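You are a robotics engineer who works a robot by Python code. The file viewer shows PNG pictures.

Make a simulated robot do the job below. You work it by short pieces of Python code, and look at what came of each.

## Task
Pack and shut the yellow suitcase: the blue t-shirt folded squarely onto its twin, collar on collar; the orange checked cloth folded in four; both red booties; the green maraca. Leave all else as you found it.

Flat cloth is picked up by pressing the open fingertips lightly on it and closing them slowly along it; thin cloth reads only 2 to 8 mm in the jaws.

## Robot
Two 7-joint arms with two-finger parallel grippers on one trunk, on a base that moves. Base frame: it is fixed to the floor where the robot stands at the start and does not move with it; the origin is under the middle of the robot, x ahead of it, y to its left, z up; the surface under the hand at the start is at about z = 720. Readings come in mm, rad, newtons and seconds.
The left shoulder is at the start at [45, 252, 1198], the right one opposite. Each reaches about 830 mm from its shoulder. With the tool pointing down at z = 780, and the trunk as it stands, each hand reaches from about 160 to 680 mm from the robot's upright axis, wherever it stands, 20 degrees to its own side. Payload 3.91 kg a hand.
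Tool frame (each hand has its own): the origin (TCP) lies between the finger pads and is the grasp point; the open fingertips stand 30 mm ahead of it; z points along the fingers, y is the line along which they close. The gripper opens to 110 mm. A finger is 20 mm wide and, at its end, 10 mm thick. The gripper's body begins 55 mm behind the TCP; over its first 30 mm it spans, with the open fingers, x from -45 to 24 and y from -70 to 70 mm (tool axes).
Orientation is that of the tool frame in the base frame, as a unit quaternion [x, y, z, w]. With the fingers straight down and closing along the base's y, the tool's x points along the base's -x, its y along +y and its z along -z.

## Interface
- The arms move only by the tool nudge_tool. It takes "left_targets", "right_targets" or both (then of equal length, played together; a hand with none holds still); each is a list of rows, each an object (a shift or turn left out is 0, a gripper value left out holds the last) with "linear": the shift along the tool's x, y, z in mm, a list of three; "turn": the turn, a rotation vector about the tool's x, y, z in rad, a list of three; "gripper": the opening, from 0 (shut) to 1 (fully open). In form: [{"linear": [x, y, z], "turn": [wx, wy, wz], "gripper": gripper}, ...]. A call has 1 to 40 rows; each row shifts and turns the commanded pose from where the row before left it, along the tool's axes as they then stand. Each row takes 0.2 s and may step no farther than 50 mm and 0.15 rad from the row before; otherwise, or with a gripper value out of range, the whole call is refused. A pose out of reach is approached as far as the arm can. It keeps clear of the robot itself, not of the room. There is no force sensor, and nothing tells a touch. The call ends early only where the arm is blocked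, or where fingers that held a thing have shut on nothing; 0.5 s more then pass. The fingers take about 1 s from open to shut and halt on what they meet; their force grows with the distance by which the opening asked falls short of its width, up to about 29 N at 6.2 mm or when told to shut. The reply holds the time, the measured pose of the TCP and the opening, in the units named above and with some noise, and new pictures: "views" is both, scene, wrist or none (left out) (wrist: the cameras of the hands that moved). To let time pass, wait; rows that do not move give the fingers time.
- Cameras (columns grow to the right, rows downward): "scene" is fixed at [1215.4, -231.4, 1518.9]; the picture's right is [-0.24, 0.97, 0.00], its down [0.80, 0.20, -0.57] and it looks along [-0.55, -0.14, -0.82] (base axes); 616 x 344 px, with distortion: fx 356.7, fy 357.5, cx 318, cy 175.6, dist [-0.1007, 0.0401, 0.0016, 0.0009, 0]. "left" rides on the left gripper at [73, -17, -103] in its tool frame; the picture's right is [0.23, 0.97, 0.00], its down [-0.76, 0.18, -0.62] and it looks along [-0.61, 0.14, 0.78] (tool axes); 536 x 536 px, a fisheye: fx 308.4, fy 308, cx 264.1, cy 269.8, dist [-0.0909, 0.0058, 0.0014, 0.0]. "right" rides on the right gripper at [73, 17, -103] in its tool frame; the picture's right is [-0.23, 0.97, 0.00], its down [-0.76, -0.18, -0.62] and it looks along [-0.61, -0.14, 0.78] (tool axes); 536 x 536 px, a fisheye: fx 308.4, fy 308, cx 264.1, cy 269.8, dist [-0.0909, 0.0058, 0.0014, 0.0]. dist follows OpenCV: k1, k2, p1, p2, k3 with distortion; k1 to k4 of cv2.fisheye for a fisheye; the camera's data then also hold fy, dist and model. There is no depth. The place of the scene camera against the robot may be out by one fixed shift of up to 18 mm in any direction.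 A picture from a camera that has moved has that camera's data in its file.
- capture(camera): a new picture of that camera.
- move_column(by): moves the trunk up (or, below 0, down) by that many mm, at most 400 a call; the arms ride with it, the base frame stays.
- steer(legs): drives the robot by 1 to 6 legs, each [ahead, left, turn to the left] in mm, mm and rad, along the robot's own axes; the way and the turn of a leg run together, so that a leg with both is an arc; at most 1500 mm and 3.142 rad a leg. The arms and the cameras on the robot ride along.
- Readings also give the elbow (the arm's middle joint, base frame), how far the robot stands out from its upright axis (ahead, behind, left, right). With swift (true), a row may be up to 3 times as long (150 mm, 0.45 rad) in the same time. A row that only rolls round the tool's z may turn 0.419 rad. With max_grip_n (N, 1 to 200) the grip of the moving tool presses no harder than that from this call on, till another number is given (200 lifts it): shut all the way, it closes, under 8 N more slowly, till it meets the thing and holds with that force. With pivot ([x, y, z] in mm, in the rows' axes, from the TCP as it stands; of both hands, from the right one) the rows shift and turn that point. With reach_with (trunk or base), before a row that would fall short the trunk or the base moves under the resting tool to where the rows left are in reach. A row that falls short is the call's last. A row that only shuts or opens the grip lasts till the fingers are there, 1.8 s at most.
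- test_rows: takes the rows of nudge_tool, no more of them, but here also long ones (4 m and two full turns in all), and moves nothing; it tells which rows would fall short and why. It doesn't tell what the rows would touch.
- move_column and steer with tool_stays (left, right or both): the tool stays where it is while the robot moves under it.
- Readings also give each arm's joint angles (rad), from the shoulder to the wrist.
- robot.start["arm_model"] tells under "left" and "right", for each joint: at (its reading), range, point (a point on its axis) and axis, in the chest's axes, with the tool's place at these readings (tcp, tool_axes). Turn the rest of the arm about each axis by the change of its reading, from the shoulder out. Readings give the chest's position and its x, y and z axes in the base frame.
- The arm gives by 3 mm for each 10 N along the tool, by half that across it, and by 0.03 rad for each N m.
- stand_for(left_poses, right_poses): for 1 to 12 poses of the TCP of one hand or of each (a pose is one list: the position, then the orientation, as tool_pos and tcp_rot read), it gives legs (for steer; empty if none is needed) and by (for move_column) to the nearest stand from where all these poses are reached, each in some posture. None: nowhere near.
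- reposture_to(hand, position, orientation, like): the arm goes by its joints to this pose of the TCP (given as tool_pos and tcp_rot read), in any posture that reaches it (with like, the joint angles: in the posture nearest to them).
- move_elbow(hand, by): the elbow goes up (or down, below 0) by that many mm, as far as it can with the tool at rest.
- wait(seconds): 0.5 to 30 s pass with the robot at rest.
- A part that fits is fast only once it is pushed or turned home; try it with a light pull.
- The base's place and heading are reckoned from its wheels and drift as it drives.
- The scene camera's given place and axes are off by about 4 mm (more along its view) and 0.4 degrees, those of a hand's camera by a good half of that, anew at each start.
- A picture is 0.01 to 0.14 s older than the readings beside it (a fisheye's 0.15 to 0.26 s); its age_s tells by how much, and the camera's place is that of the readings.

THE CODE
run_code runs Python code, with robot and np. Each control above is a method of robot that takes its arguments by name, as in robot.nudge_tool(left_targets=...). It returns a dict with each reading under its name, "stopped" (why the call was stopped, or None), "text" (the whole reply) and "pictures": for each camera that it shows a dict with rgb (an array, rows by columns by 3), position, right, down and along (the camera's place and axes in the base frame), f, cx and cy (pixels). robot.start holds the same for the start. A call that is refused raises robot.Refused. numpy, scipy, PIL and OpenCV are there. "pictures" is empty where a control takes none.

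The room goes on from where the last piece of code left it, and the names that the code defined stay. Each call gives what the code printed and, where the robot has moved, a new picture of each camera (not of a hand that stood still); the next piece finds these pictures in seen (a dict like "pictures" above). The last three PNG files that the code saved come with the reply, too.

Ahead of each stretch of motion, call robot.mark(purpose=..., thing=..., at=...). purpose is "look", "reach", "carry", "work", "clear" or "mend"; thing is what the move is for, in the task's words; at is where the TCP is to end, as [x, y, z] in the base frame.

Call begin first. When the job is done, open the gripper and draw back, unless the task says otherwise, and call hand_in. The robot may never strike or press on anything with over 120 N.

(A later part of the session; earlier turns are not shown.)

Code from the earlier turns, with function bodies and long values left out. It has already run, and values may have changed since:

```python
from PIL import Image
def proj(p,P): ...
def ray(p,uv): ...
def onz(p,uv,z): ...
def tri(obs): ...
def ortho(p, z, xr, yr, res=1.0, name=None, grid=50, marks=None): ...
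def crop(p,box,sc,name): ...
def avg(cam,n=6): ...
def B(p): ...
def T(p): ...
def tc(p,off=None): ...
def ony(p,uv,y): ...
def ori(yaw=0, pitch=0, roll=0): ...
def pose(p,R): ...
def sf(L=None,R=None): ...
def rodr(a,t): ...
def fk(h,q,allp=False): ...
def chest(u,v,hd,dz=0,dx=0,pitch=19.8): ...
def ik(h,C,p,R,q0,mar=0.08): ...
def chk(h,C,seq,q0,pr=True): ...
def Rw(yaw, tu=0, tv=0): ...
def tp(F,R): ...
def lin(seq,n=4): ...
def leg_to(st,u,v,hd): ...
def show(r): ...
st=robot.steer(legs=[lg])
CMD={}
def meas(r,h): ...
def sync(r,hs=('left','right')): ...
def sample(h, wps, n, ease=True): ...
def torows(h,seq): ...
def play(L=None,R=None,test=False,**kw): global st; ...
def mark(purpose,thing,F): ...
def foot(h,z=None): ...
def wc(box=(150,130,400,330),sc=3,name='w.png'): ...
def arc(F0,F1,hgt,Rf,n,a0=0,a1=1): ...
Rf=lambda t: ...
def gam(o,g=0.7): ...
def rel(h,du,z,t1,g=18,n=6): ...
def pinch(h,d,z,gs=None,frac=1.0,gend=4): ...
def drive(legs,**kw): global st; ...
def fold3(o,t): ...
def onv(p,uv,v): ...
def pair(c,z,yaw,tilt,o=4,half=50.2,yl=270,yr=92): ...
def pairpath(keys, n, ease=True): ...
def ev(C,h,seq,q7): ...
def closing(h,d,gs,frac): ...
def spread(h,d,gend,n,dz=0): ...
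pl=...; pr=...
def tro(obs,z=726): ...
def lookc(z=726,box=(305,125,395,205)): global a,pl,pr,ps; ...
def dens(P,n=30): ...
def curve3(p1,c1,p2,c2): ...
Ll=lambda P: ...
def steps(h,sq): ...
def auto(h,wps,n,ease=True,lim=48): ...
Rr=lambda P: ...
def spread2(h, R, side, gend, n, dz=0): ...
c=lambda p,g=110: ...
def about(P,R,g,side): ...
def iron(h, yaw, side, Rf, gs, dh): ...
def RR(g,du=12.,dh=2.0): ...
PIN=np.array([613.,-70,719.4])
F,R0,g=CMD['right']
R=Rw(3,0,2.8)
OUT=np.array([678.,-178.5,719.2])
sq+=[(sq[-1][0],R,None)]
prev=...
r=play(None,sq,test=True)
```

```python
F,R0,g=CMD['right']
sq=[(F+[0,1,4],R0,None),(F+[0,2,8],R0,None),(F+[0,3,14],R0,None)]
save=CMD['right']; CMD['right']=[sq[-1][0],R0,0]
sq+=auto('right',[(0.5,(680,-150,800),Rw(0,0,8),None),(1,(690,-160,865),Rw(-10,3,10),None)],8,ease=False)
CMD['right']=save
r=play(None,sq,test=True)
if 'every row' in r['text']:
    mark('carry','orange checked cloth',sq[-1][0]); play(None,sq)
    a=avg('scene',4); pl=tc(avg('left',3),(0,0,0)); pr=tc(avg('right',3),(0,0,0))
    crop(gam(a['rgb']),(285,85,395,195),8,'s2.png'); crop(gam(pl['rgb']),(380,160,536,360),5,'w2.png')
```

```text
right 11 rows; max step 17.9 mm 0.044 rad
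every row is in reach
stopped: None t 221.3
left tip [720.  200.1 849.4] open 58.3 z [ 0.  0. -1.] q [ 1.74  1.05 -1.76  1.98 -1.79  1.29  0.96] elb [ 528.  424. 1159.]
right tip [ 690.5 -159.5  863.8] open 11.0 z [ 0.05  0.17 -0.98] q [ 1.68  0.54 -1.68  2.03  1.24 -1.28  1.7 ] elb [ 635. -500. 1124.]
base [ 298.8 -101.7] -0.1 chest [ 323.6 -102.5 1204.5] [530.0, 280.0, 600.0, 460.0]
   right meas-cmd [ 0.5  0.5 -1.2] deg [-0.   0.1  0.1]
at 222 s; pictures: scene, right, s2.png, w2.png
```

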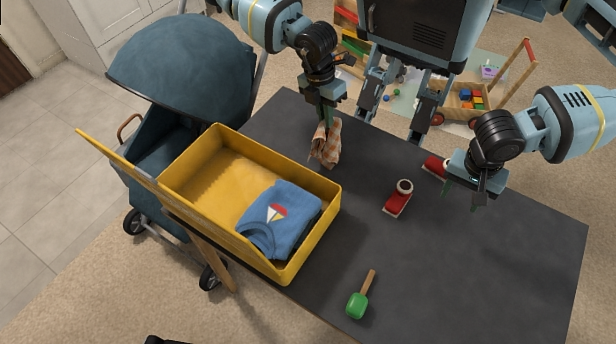

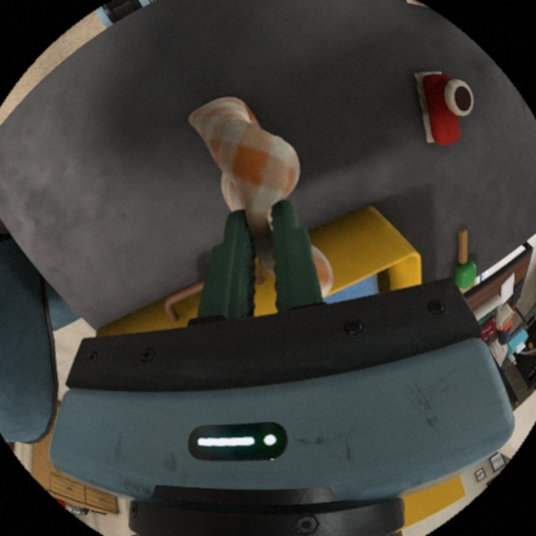

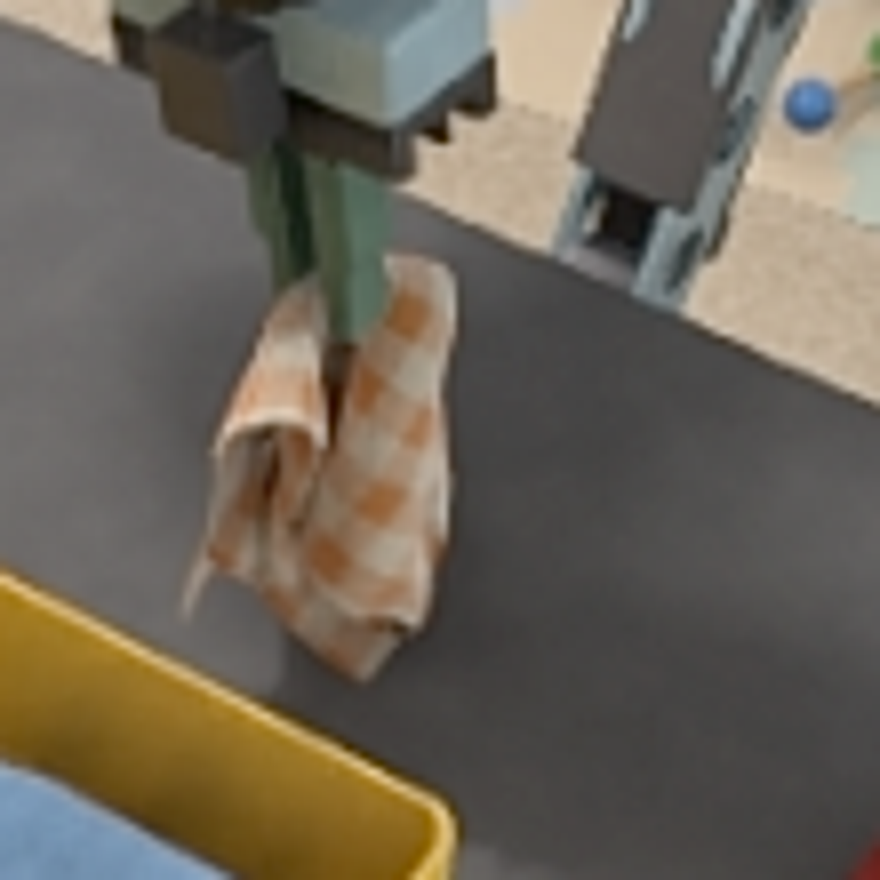

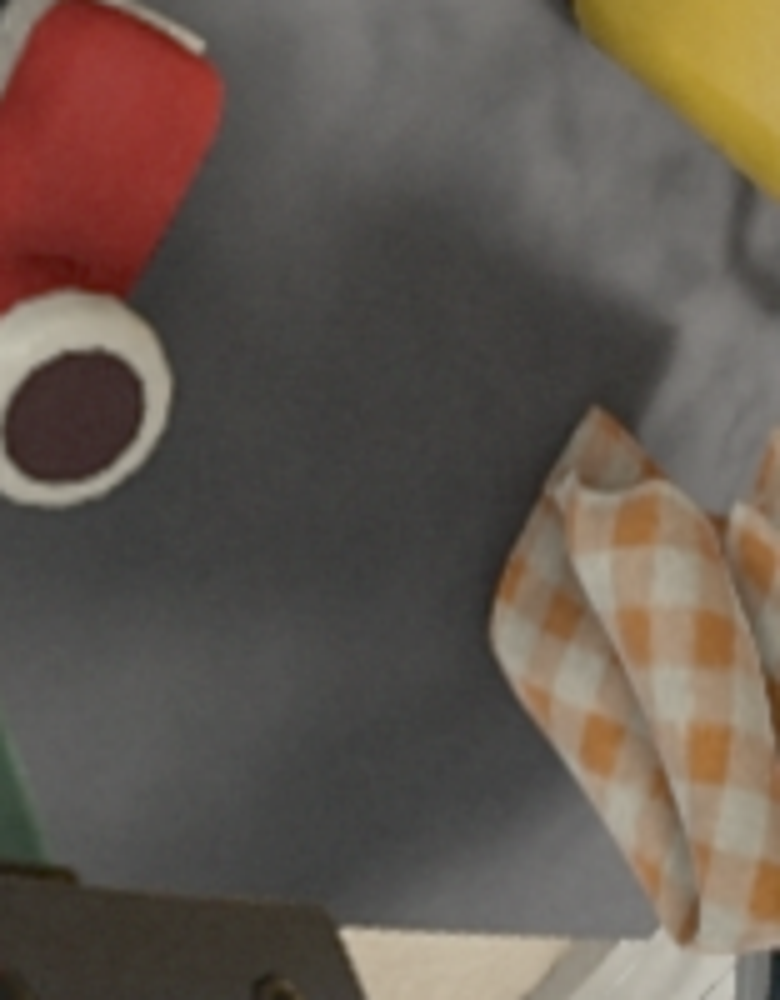

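```python
ps=tc(a,(-4,-2,0))
S=lambda p:np.array(p)/8+(285,85); L_=lambda p:np.array(p)/5+(380,160)
for n,s_,l_ in [('low',(365,682),(595,405)),('flap near corner',(410,628),(565,490)),('bottom near corner',(445,540),(490,630)),('crease near',(420,260),(700,950))]:
    print(n,tri([(ps,S(s_)),(pl,L_(l_))]))
print(onv(ps,S((185,612)),-185) if 'onv' in dir() else '')
wp=[(0.25,(760,-210,975),Rw(-35,12,8),None),(0.6,(900,-330,975),Rw(-72,26,0),None),(1,(1010,-360,875),Rw(-90,35,0),None)]
sq=auto('right',wp,16)
r=play(None,sq,test=True)
save=CMD['right']; CMD['right']=[sq[-1][0],sq[-1][1],0]
s2=auto('right',[(0.3,(995,-360,825),Rw(-90,35,0),None),(0.7,(945,-360,770),Rw(-90,30,0),None),(1,(905,-360,735),Rw(-90,22,0),None)],12)
CMD['right']=save
r=play(None,sq+s2,test=True)
```

```text
low (array([ 714.6, -127. ,  720.4]), [array([ 0.1, -0.7]), array([-0.1, -1.5])])
flap near corner (array([ 691.5, -122.8,  729.3]), [array([ 0.2, -1. ]), array([ 0., -2.])])
bottom near corner (array([ 642.1, -135.2,  722.5]), [array([ 0.8, -2.1]), array([ 0.5, -4.4])])
crease near (array([ 641.4, -153.5,  849.1]), [array([ 0.5, -1. ]), array([ 0.6, -2.1])])
[ 739.  -185.   743.4]
right 18 rows; max step 40.6 mm 0.140 rad
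every row is in reach
right 30 rows; max step 40.6 mm 0.140 rad
every row is in reach
at 222 s; pictures: scene
```

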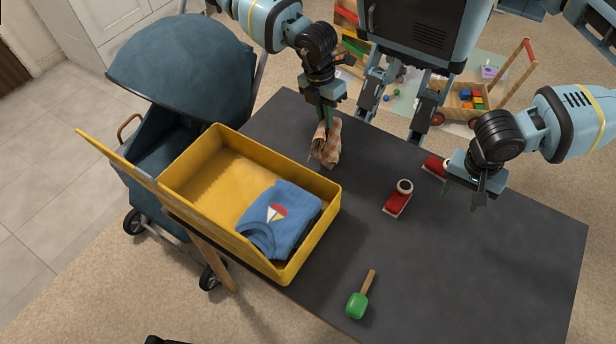

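```python
wp=[(0.3,(715,-190,985),Rw(-32,10,8),None),(0.65,(850,-300,1003),Rw(-68,26,0),None),(1,(975,-355,950),Rw(-90,40,0),None)]
sq=auto('right',wp,18)
r=play(None,sq,test=True)
def lookb(box=(130,100,290,260),sc=6):
    global a,ps,pr,pl
    a=avg('scene',4); ps=tc(a,(-4,-2,0)); pr=tc(avg('right',3),(0,0,0)); pl=tc(avg('left',3),(0,0,0))
    crop(gam(a['rgb']),box,sc,'s2.png'); crop(gam(pr['rgb']),(40,0,500,330),3,'w2.png')
if 'every row' in r['text']:
    mark('carry','orange checked cloth',(905,-360,735)); play(None,sq); lookb()
```

```text
right 18 rows; max step 40.4 mm 0.139 rad
every row is in reach
stopped: None t 226.2
left tip [720.1 200.4 849.5] open 58.3 z [ 0.  0. -1.] q [ 1.75  1.05 -1.76  1.98 -1.79  1.3   0.96] elb [ 527.  425. 1158.]
right tip [ 975.4 -354.4  949.8] open 11.0 z [ 0.64 -0.   -0.77] q [ 1.71  0.74 -1.49  1.56  0.84 -1.06  2.56] elb [ 604. -557. 1143.]
base [ 298.8 -101.7] -0.1 chest [ 324.  -102.4 1203.7] [690.0, 280.0, 600.0, 530.0]
   right meas-cmd [ 0.4  0.6 -0.2] deg [-0.1 -0.1 -0. ]
at 227 s; pictures: scene, right, s2.png, w2.png
```

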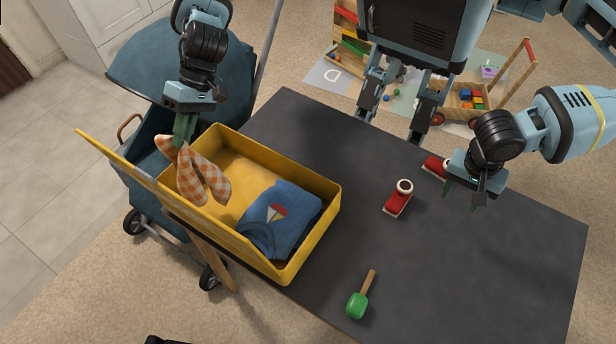

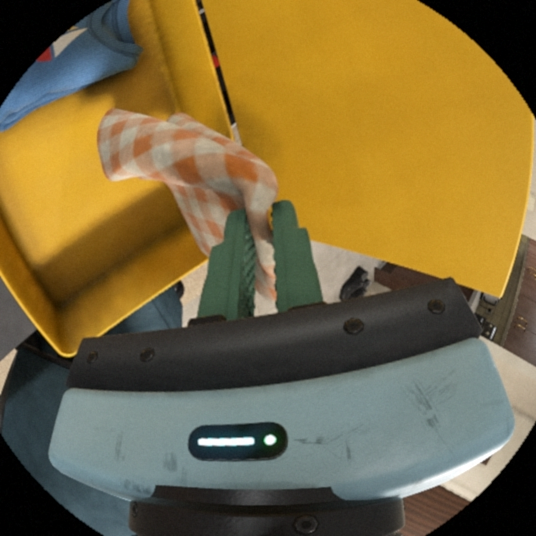

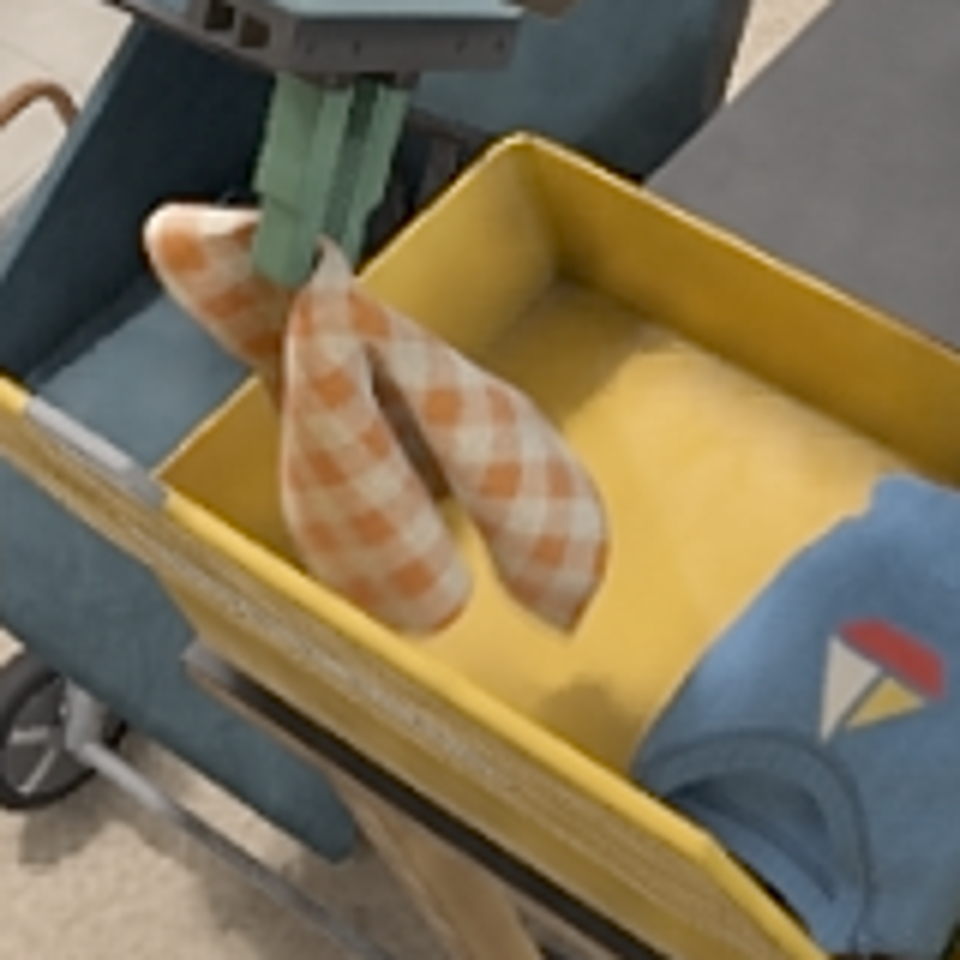

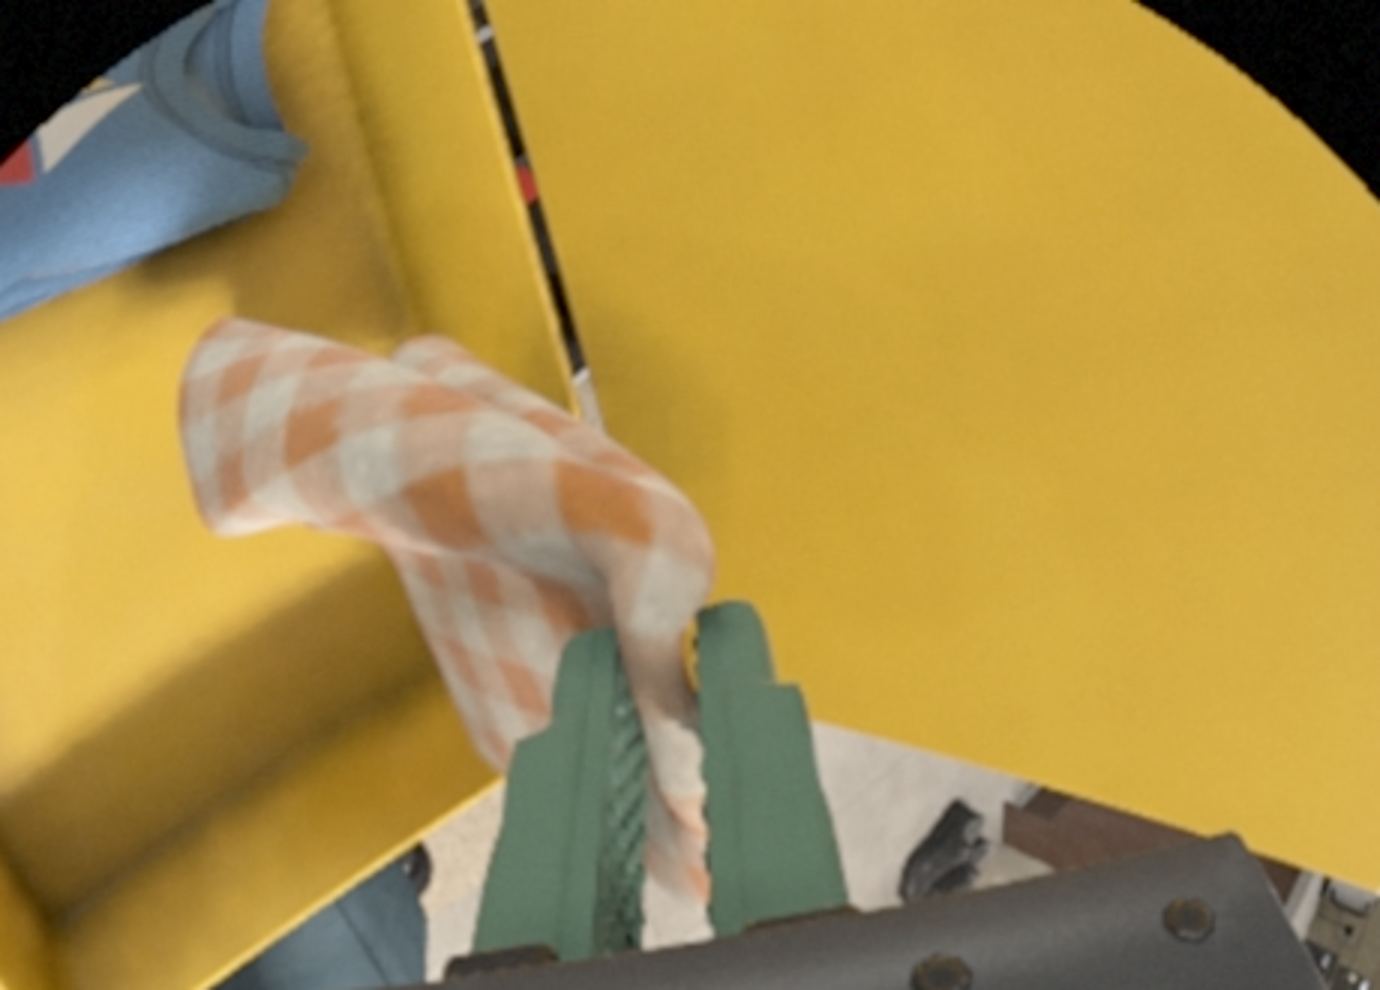

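```python
S=lambda p:np.array(p)/6+(130,100); W=lambda p:np.array(p)/3+(40,0)
for n,s_,w_ in [('R tip a',(570,630),(225,320)),('R tip b',(570,630),(220,530)),('R side',(605,520),(220,530)),('R side2',(605,520),(180,410)),('L tip',(450,620),(430,338)),('L side',(470,570),(420,338)),('slit top',(370,350),(660,480))]:
    print(n,tri([(ps,S(s_)),(pr,W(w_))]))
a8=avg('scene',10); crop(gam(a8['rgb']),(150,125,240,215),11,'s2.png')
Image.fromarray(gam(pl['rgb'])).resize((1072,1072),Image.BICUBIC).save('w.png')
p8=avg('right',6); im=p8['rgb'].astype(float); im=np.clip((im-70)*1.6,0,255).astype(np.uint8); crop(im,(85,95,300,310),5,'w2.png')
```

```text
R tip a (array([ 970.3, -270.3,  768.5]), [array([ 1.8, -0.3]), array([4., 1.])])
R tip b (array([ 946.9, -341.8,  666.2]), [array([-4.5,  0. ]), array([-7.9, -3.2])])
R side (array([ 930.6, -319.7,  757.6]), [array([-7.7, -0.2]), array([-15.9,  -7.1])])
R side2 (array([ 936.9, -285.6,  791.8]), [array([-1.9,  0.3]), array([-4.4, -1.2])])
L tip (array([1010.9, -297.1,  809.9]), [array([-1.9, -0.2]), array([-4.1, -2.2])])
L side (array([ 997.4, -293.2,  831.8]), [array([-2.6, -0.3]), array([-5.9, -3.1])])
slit top (array([ 982.8, -319.4,  939.9]), [array([-3.7, -1.8]), array([-12.4, -11.1])])
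at 228 s; pictures: s2.png, w.png, w2.png
```

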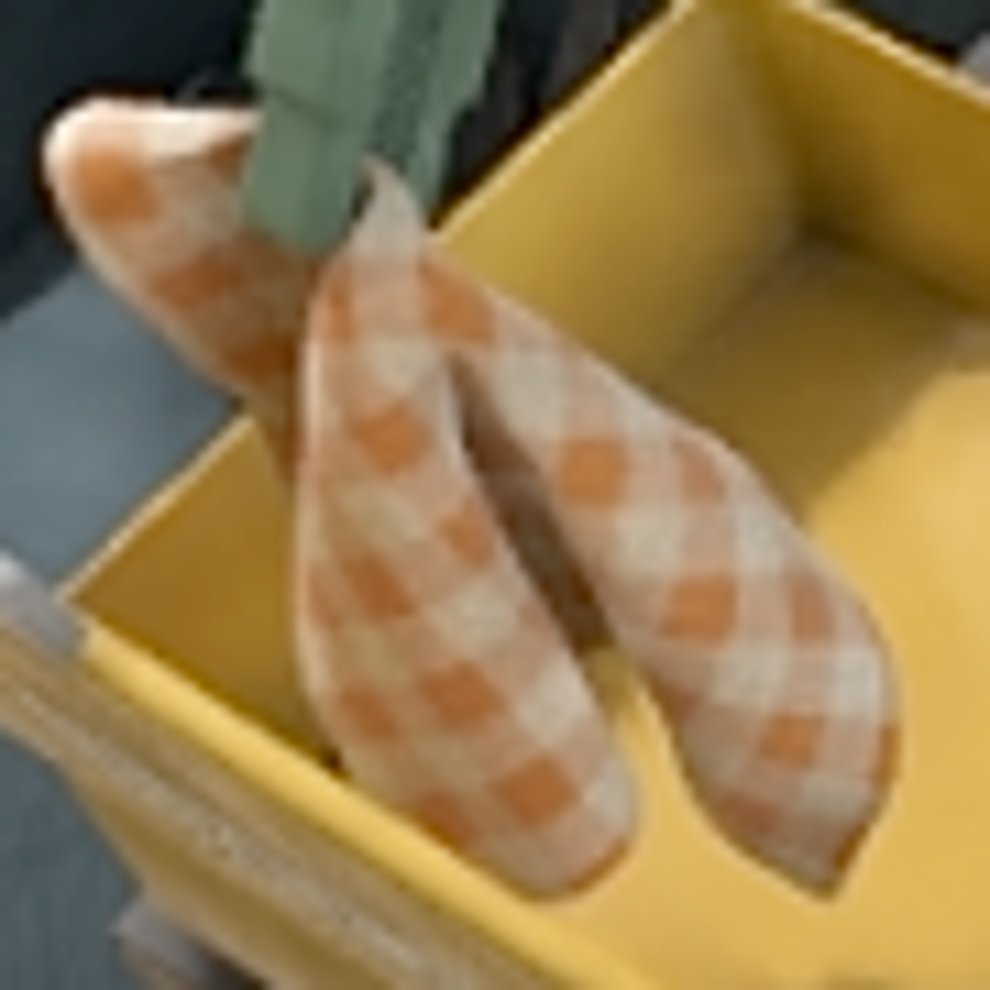

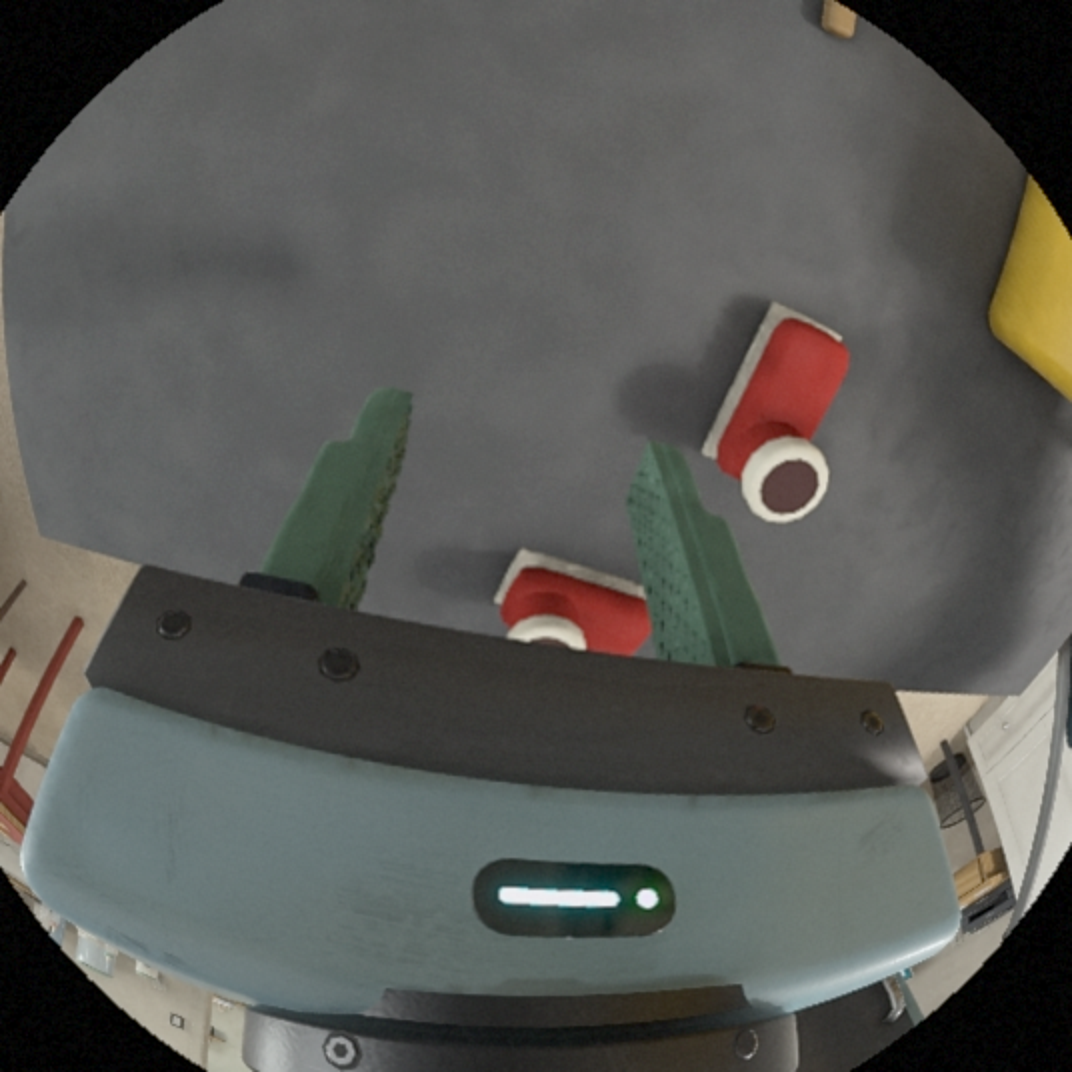

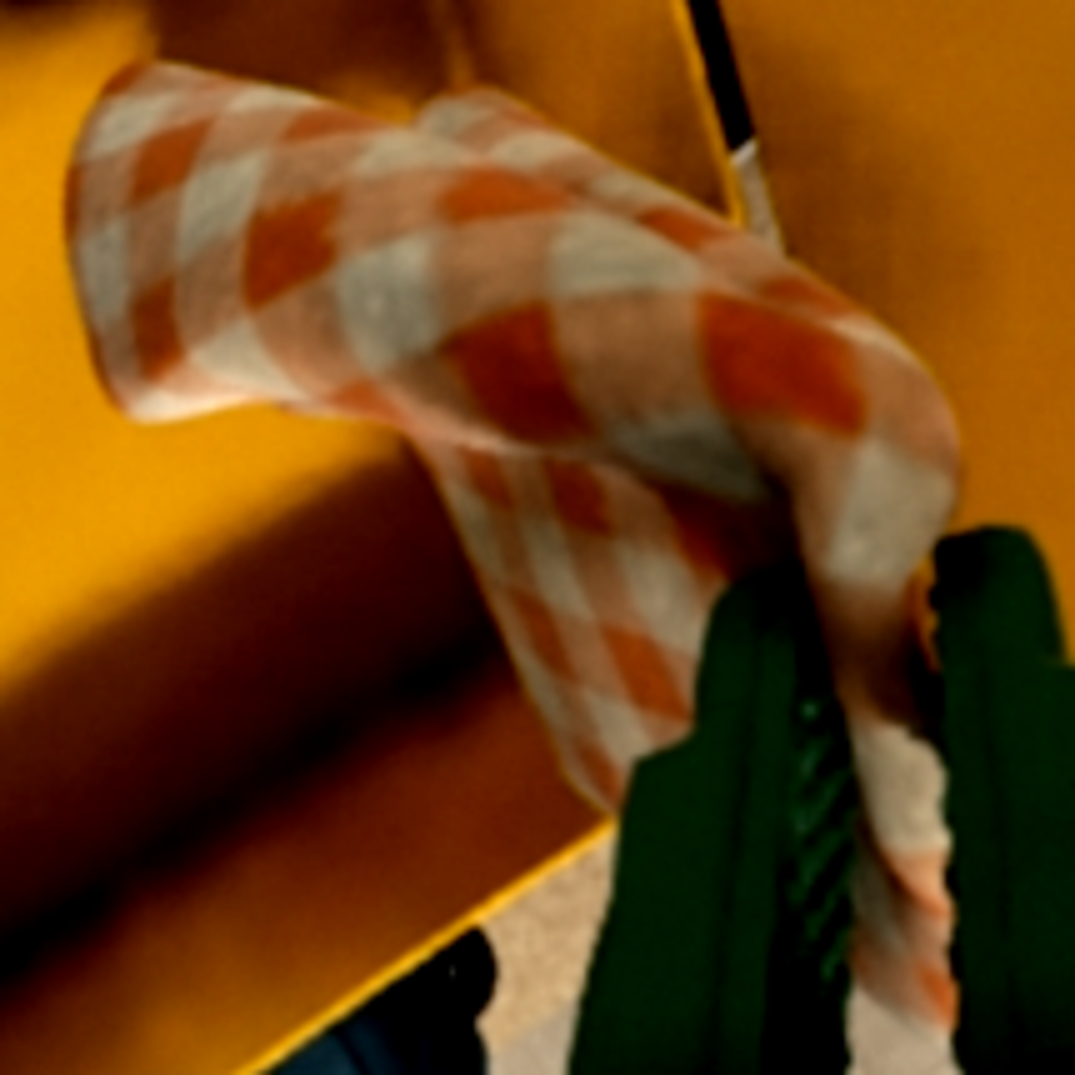

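```python
wp=[(0.25,(915,-330,1030),Rw(-90,30,0),None),(0.7,(720,-150,1030),Rw(-90,12,0),None),(1,(655,-62,925),Rw(-90,3,0),None)]
sq=auto('right',wp,16)
r=play(None,sq,test=True)
save=CMD['right']; CMD['right']=[sq[-1][0],sq[-1][1],0]
s2=auto('right',[(0.35,(650,-125,845),Rw(-90,0,5),None),(0.7,(650,-215,795),Rw(-90,0,10),None),(1,(650,-300,778),Rw(-90,0,10),None)],16)
CMD['right']=save
r2=play(None,sq+s2,test=True)
q=np.array(st['right_joint angles']); C=chest(298.8,-101.7,0)
chk('right',C,[tp(F,R) for F,R,_ in (sq+s2)[2::4]+[s2[-1]]],q)
```

```text
right 19 rows; max step 46.0 mm 0.047 rad
right hand would fall short: row 17, 18, 19 (row 17: the arm would meet the robot's body; short by 8.0 mm and 0.0 rad; another posture of the arm reaches the last pose; with reach_with the robot looks for a place from which the rows are in reach)
right 35 rows; max step 46.0 mm 0.047 rad
right hand would fall short: row 17, 18, 19, 20, 21, 22, 26, 27, 28, 29, 30, 31, 33 (row 17: the arm would meet the robot's body; short by 8.0 mm and 0.0 rad; another posture of the arm reaches the last pose; with reach_with the robot looks for a place from which the rows are in reach)
r [ 935.4 -348.9 1021.8] err 0.0 0.0 [ 1.79  0.76 -1.46  1.62  0.99 -1.21  2.51] elbow [ 601. -561. 1169.]
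r [ 870.7 -309.5 1056.8] err 0.0 0.0 [ 1.88  0.74 -1.43  1.79  1.17 -1.45  2.61] elbow [ 605. -557. 1192.]
r [ 747.9 -190.  1058.8] err 2.7 1.2 [ 1.63  0.44 -1.11  2.01  1.17 -1.93  2.92] elbow [ 643. -472. 1122.]
r [ 679.5 -105.2 1028.8] err 23.9 10.5 [ 1.52  0.24 -1.12  1.94  1.2  -1.93  2.92] elbow [ 650. -405. 1083.]
r [653.4 -62.  955. ] err 21.3 9.2 [ 1.29  0.1  -1.14  1.87  0.98 -1.93  2.92] elbow [ 618. -361. 1012.]
r [650.5 -96.2 905.5] err 8.8 3.8 [ 1.12  0.19 -1.11  1.95  0.87 -1.93  2.92] elbow [ 582. -392.  971.]
r [ 650.  -164.6  849.4] err 0.0 0.0 [ 0.99  0.42 -1.08  2.04  0.85 -1.79  2.85] elbow [ 542. -465.  956.]
r [ 650.  -248.2  816.8] err 0.0 0.0 [ 0.88  0.69 -1.    2.09  0.9  -1.59  2.69] elbow [ 493. -545.  971.]
r [ 650.  -305.2  807.5] err 0.0 0.0 [ 0.83  0.84 -0.95  2.1   0.96 -1.49  2.58] elbow [ 466. -586.  994.]
r [ 650.  -305.2  807.5] err 0.0 0.0 [ 0.83  0.84 -0.95  2.1   0.96 -1.49  2.58] elbow [ 466. -586.  994.]
at 228 s; pictures: scene
```

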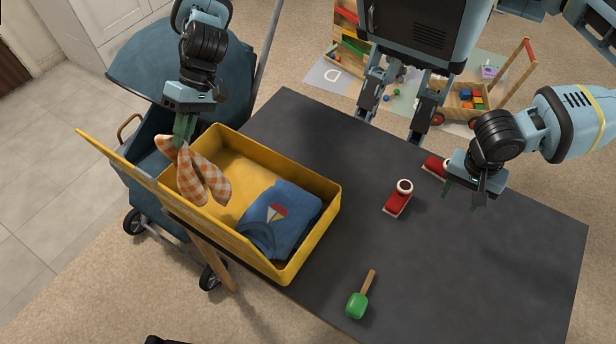

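```python
def chain(h,parts):
    save=CMD[h]; out=[]
    for wp,n,*e in parts:
        s=auto(h,wp,n,*e); out+=s; g=[x[2] for x in s if x[2] is not None]
        CMD[h]=[s[-1][0],s[-1][1],g[-1] if g else CMD[h][2]]
    CMD[h]=save; return out
sq=chain('right',[([(0.25,(915,-330,1025),Rw(-85,32,0),None),(0.7,(730,-160,1020),Rw(-55,18,8),None),(1,(632,-58,920),Rw(-40,8,12),None)],15),
 ([(0.35,(650,-120,845),Rw(-50,4,12),None),(0.7,(675,-215,797),Rw(-62,4,12),None),(1,(690,-305,780),Rw(-68,4,12),None)],16)])
r2=play(None,sq,test=True)
chk('right',C,[tp(F,R) for F,R,_ in sq[2::4]+[sq[-1]]],q)
```

```text
right 33 rows; max step 46.8 mm 0.097 rad
every row is in reach
r [ 930.9 -347.1 1024.9] err 0.0 0.0 [ 1.8   0.77 -1.46  1.65  0.99 -1.21  2.48] elbow [ 599. -563. 1171.]
r [ 850.5 -294.2 1050.9] err 0.0 0.0 [ 1.87  0.78 -1.46  1.89  1.15 -1.39  2.44] elbow [ 598. -566. 1191.]
r [ 726.1 -169.6 1048.5] err 0.0 0.0 [ 1.91  0.55 -1.47  2.13  1.3  -1.52  2.53] elbow [ 640. -502. 1199.]
r [649.4 -88.7 984. ] err 0.0 0.0 [ 1.79  0.32 -1.56  2.15  1.23 -1.47  2.58] elbow [ 663. -431. 1158.]
r [632.  -75.8 929.1] err 0.0 0.0 [ 1.69  0.29 -1.64  2.11  1.14 -1.4   2.57] elbow [ 659. -420. 1123.]
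r [ 647.4 -124.5  875.6] err 0.0 0.0 [ 1.6   0.45 -1.69  2.08  1.1  -1.29  2.55] elbow [ 636. -471. 1096.]
r [ 670.3 -209.2  830. ] err 0.0 0.0 [ 1.52  0.69 -1.72  2.06  1.06 -1.16  2.51] elbow [ 593. -542. 1088.]
r [ 684.4 -286.   811.9] err 0.0 0.0 [ 1.5   0.88 -1.73  2.03  1.11 -1.06  2.39] elbow [ 553. -592. 1099.]
r [ 688.  -311.2  809.3] err 0.0 0.0 [ 1.5   0.94 -1.73  2.02  1.13 -1.03  2.34] elbow [ 539. -605. 1104.]
at 228 s; pictures: scene
```

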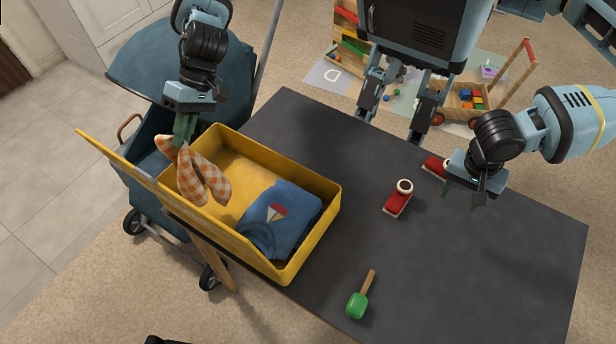

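```python
sq=auto('right',[(0.25,(915,-330,1025),Rw(-85,32,0),None),(0.7,(730,-160,1020),Rw(-55,18,8),None),(1,(636,-66,940),Rw(-40,8,12),None)],15)
mark('mend','orange checked cloth',(690,-295,780)); play(None,sq)
lookb((290,70,410,200),7); crop(gam(pl['rgb']),(330,200,536,460),4,'w.png')
```

```text
stopped: None t 231.9
left tip [720.  200.4 849.5] open 58.3 z [ 0.  0. -1.] q [ 1.74  1.05 -1.76  1.98 -1.79  1.29  0.96] elb [ 528.  424. 1159.]
right tip [636.  -65.1 938.6] open 11.0 z [ 0.14  0.21 -0.97] q [ 1.76  0.27 -1.58  2.14  1.22 -1.45  2.56] elb [ 668. -414. 1146.]
base [ 298.8 -101.7] -0.1 chest [ 323.3 -102.4 1204.6] [530.0, 280.0, 600.0, 370.0]
   right meas-cmd [ 0.   0.9 -1.4] deg [ 0.1 -0.2 -0. ]
at 233 s; pictures: scene, right, s2.png, w2.png, w.png
```

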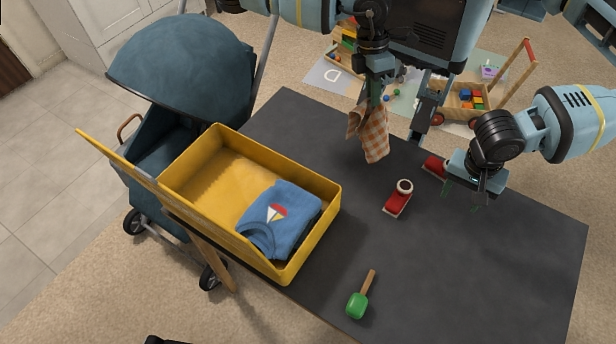

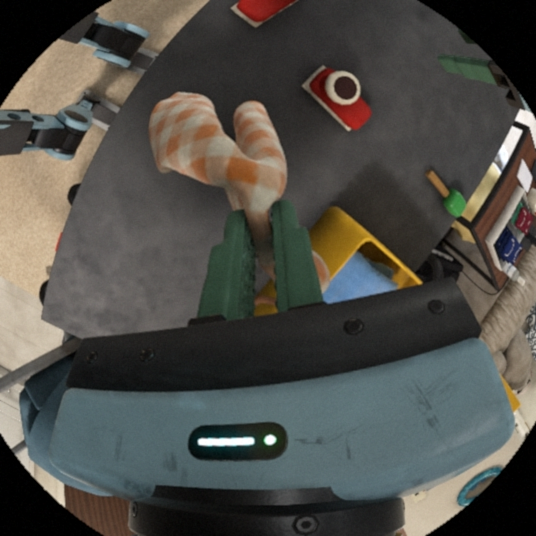

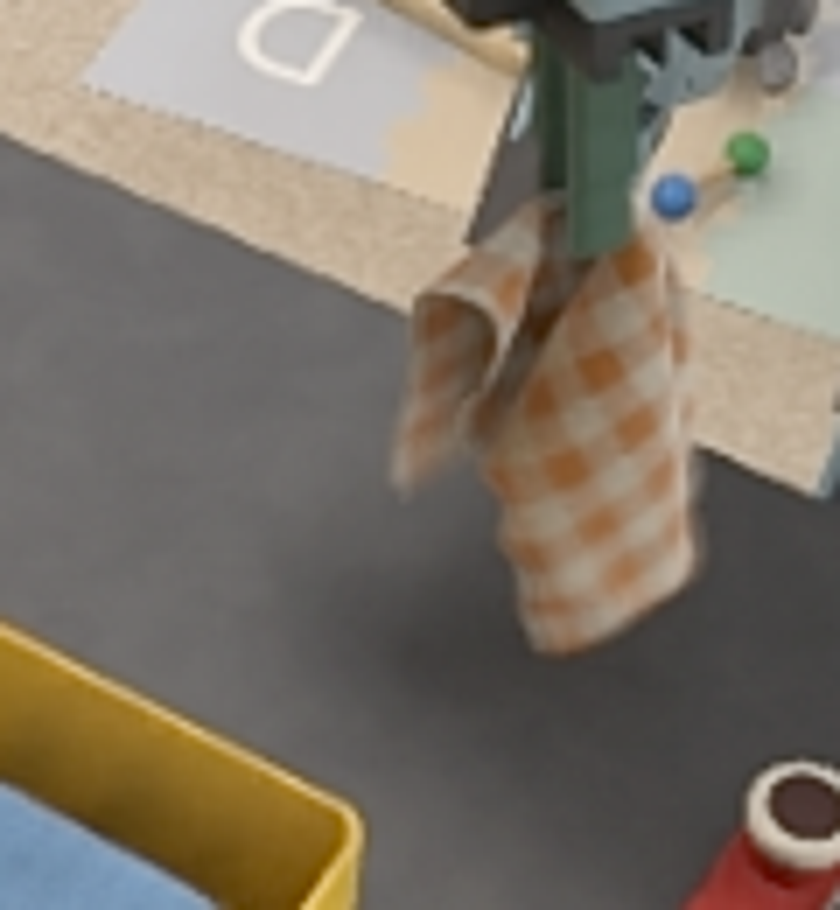

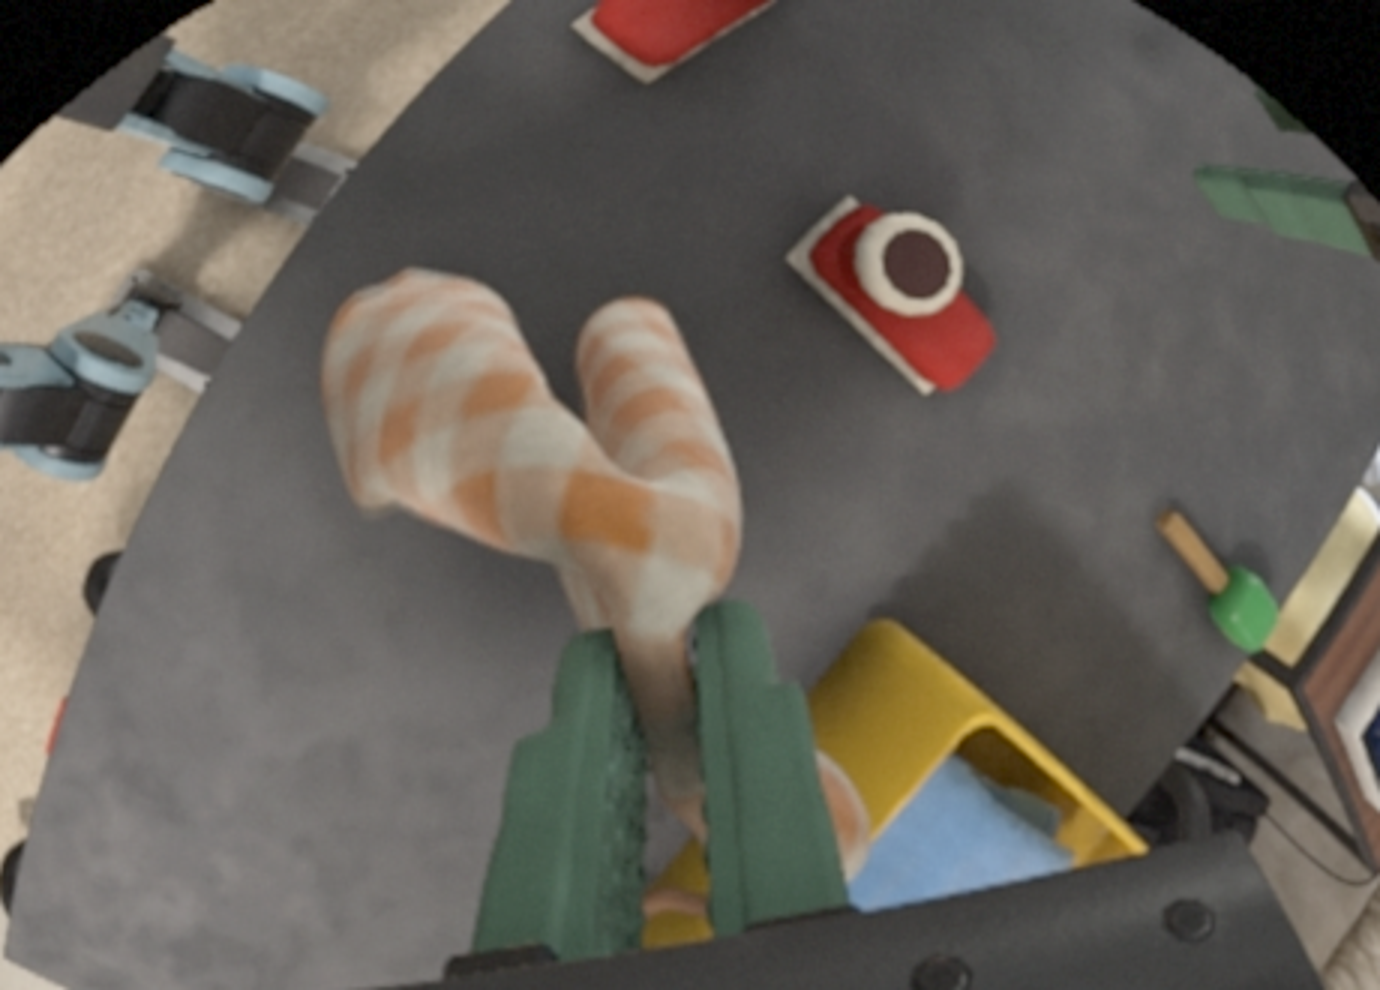

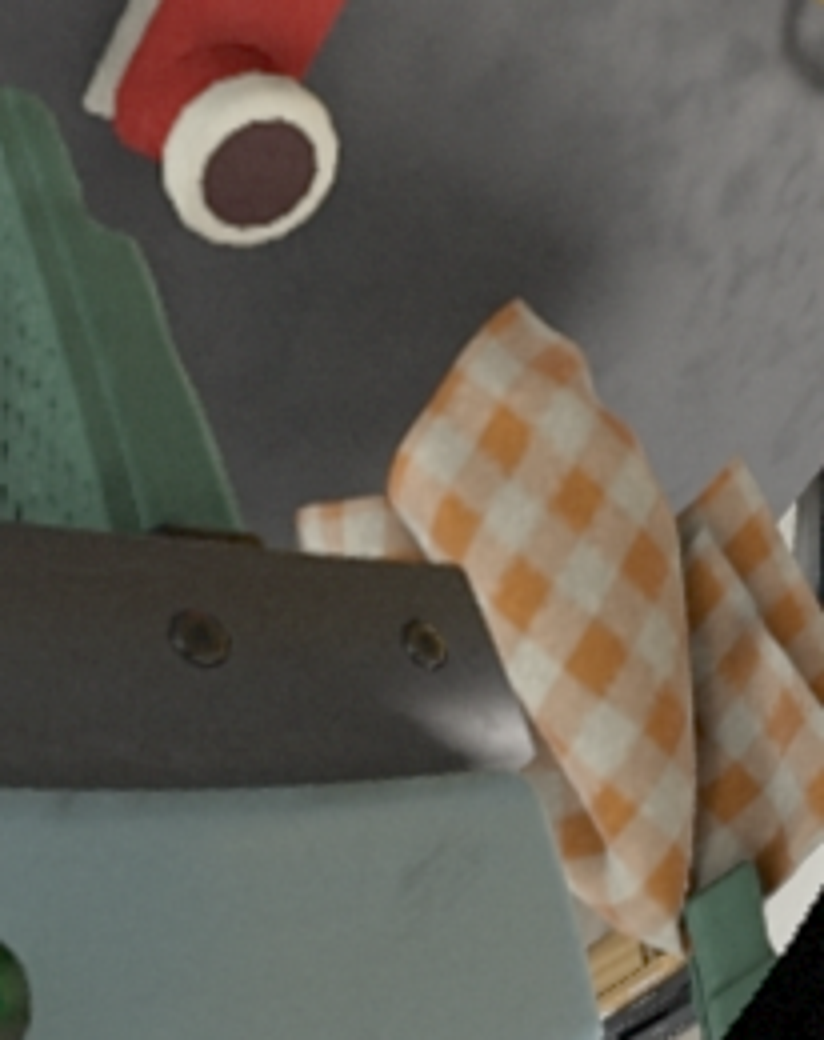

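```python
W=lambda p:np.array(p)/3+(40,0)
print(tri([(ps,np.array((555,655))/7+(290,70)),(pl,np.array((520,300))/4+(330,200))]))
print(tri([(pr,W((420,272))),(pl,np.array((300,512))/4+(330,200))]))
print(onz(pr,W((420,272)),760),onz(pr,W((325,380)),790),onz(pr,W((370,515)),770),onz(pr,W((635,298)),770))
s2=auto('right',[(0.38,(655,-122,850),Rw(-50,4,12),None),(0.7,(678,-210,800),Rw(-62,4,12),None),(1,(690,-295,782),Rw(-68,4,12),None)],17)
r=play(None,s2,test=True)
if 'every row' in r['text']:
    play(None,s2)
    lookb((230,70,410,210),6)
    Image.fromarray(gam(np.hstack([ortho(p,724,(500,800),(-400,40),0.6,None,50,[]) for p in (pr,ps)]))).save('o1.png')
```

```text
(array([669.9, -36.1, 764.8]), [array([ 0.2, -0.6]), array([ 0.1, -1.3])])
(array([557. , -30.9, 744.5]), [array([-0.2, -0.9]), array([ 0.7, -0.4])])
[558.5 -31.8 760. ] [553.9 -75.4 790. ] [ 592.1 -111.4  770. ] [623.7  -1.8 770. ]
right 17 rows; max step 25.8 mm 0.049 rad
every row is in reach
stopped: None t 238.1
left tip [720.  200.5 849.4] open 58.3 z [ 0.  0. -1.] q [ 1.74  1.05 -1.76  1.98 -1.79  1.29  0.96] elb [ 528.  424. 1159.]
right tip [ 690.5 -294.7  780.8] open 11.0 z [ 0.07  0.2  -0.98] q [ 1.5   0.92 -1.73  2.03  1.11 -1.04  2.38] elb [ 548. -601. 1102.]
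base [ 298.8 -101.7] -0.1 chest [ 323.4 -102.5 1204.5] [530.0, 280.0, 600.0, 570.0]
   right meas-cmd [ 0.5  0.3 -1.2] deg [-0.3 -0.2  0.3]
at 238 s; pictures: scene, right, s2.png, w2.png, o1.png
```

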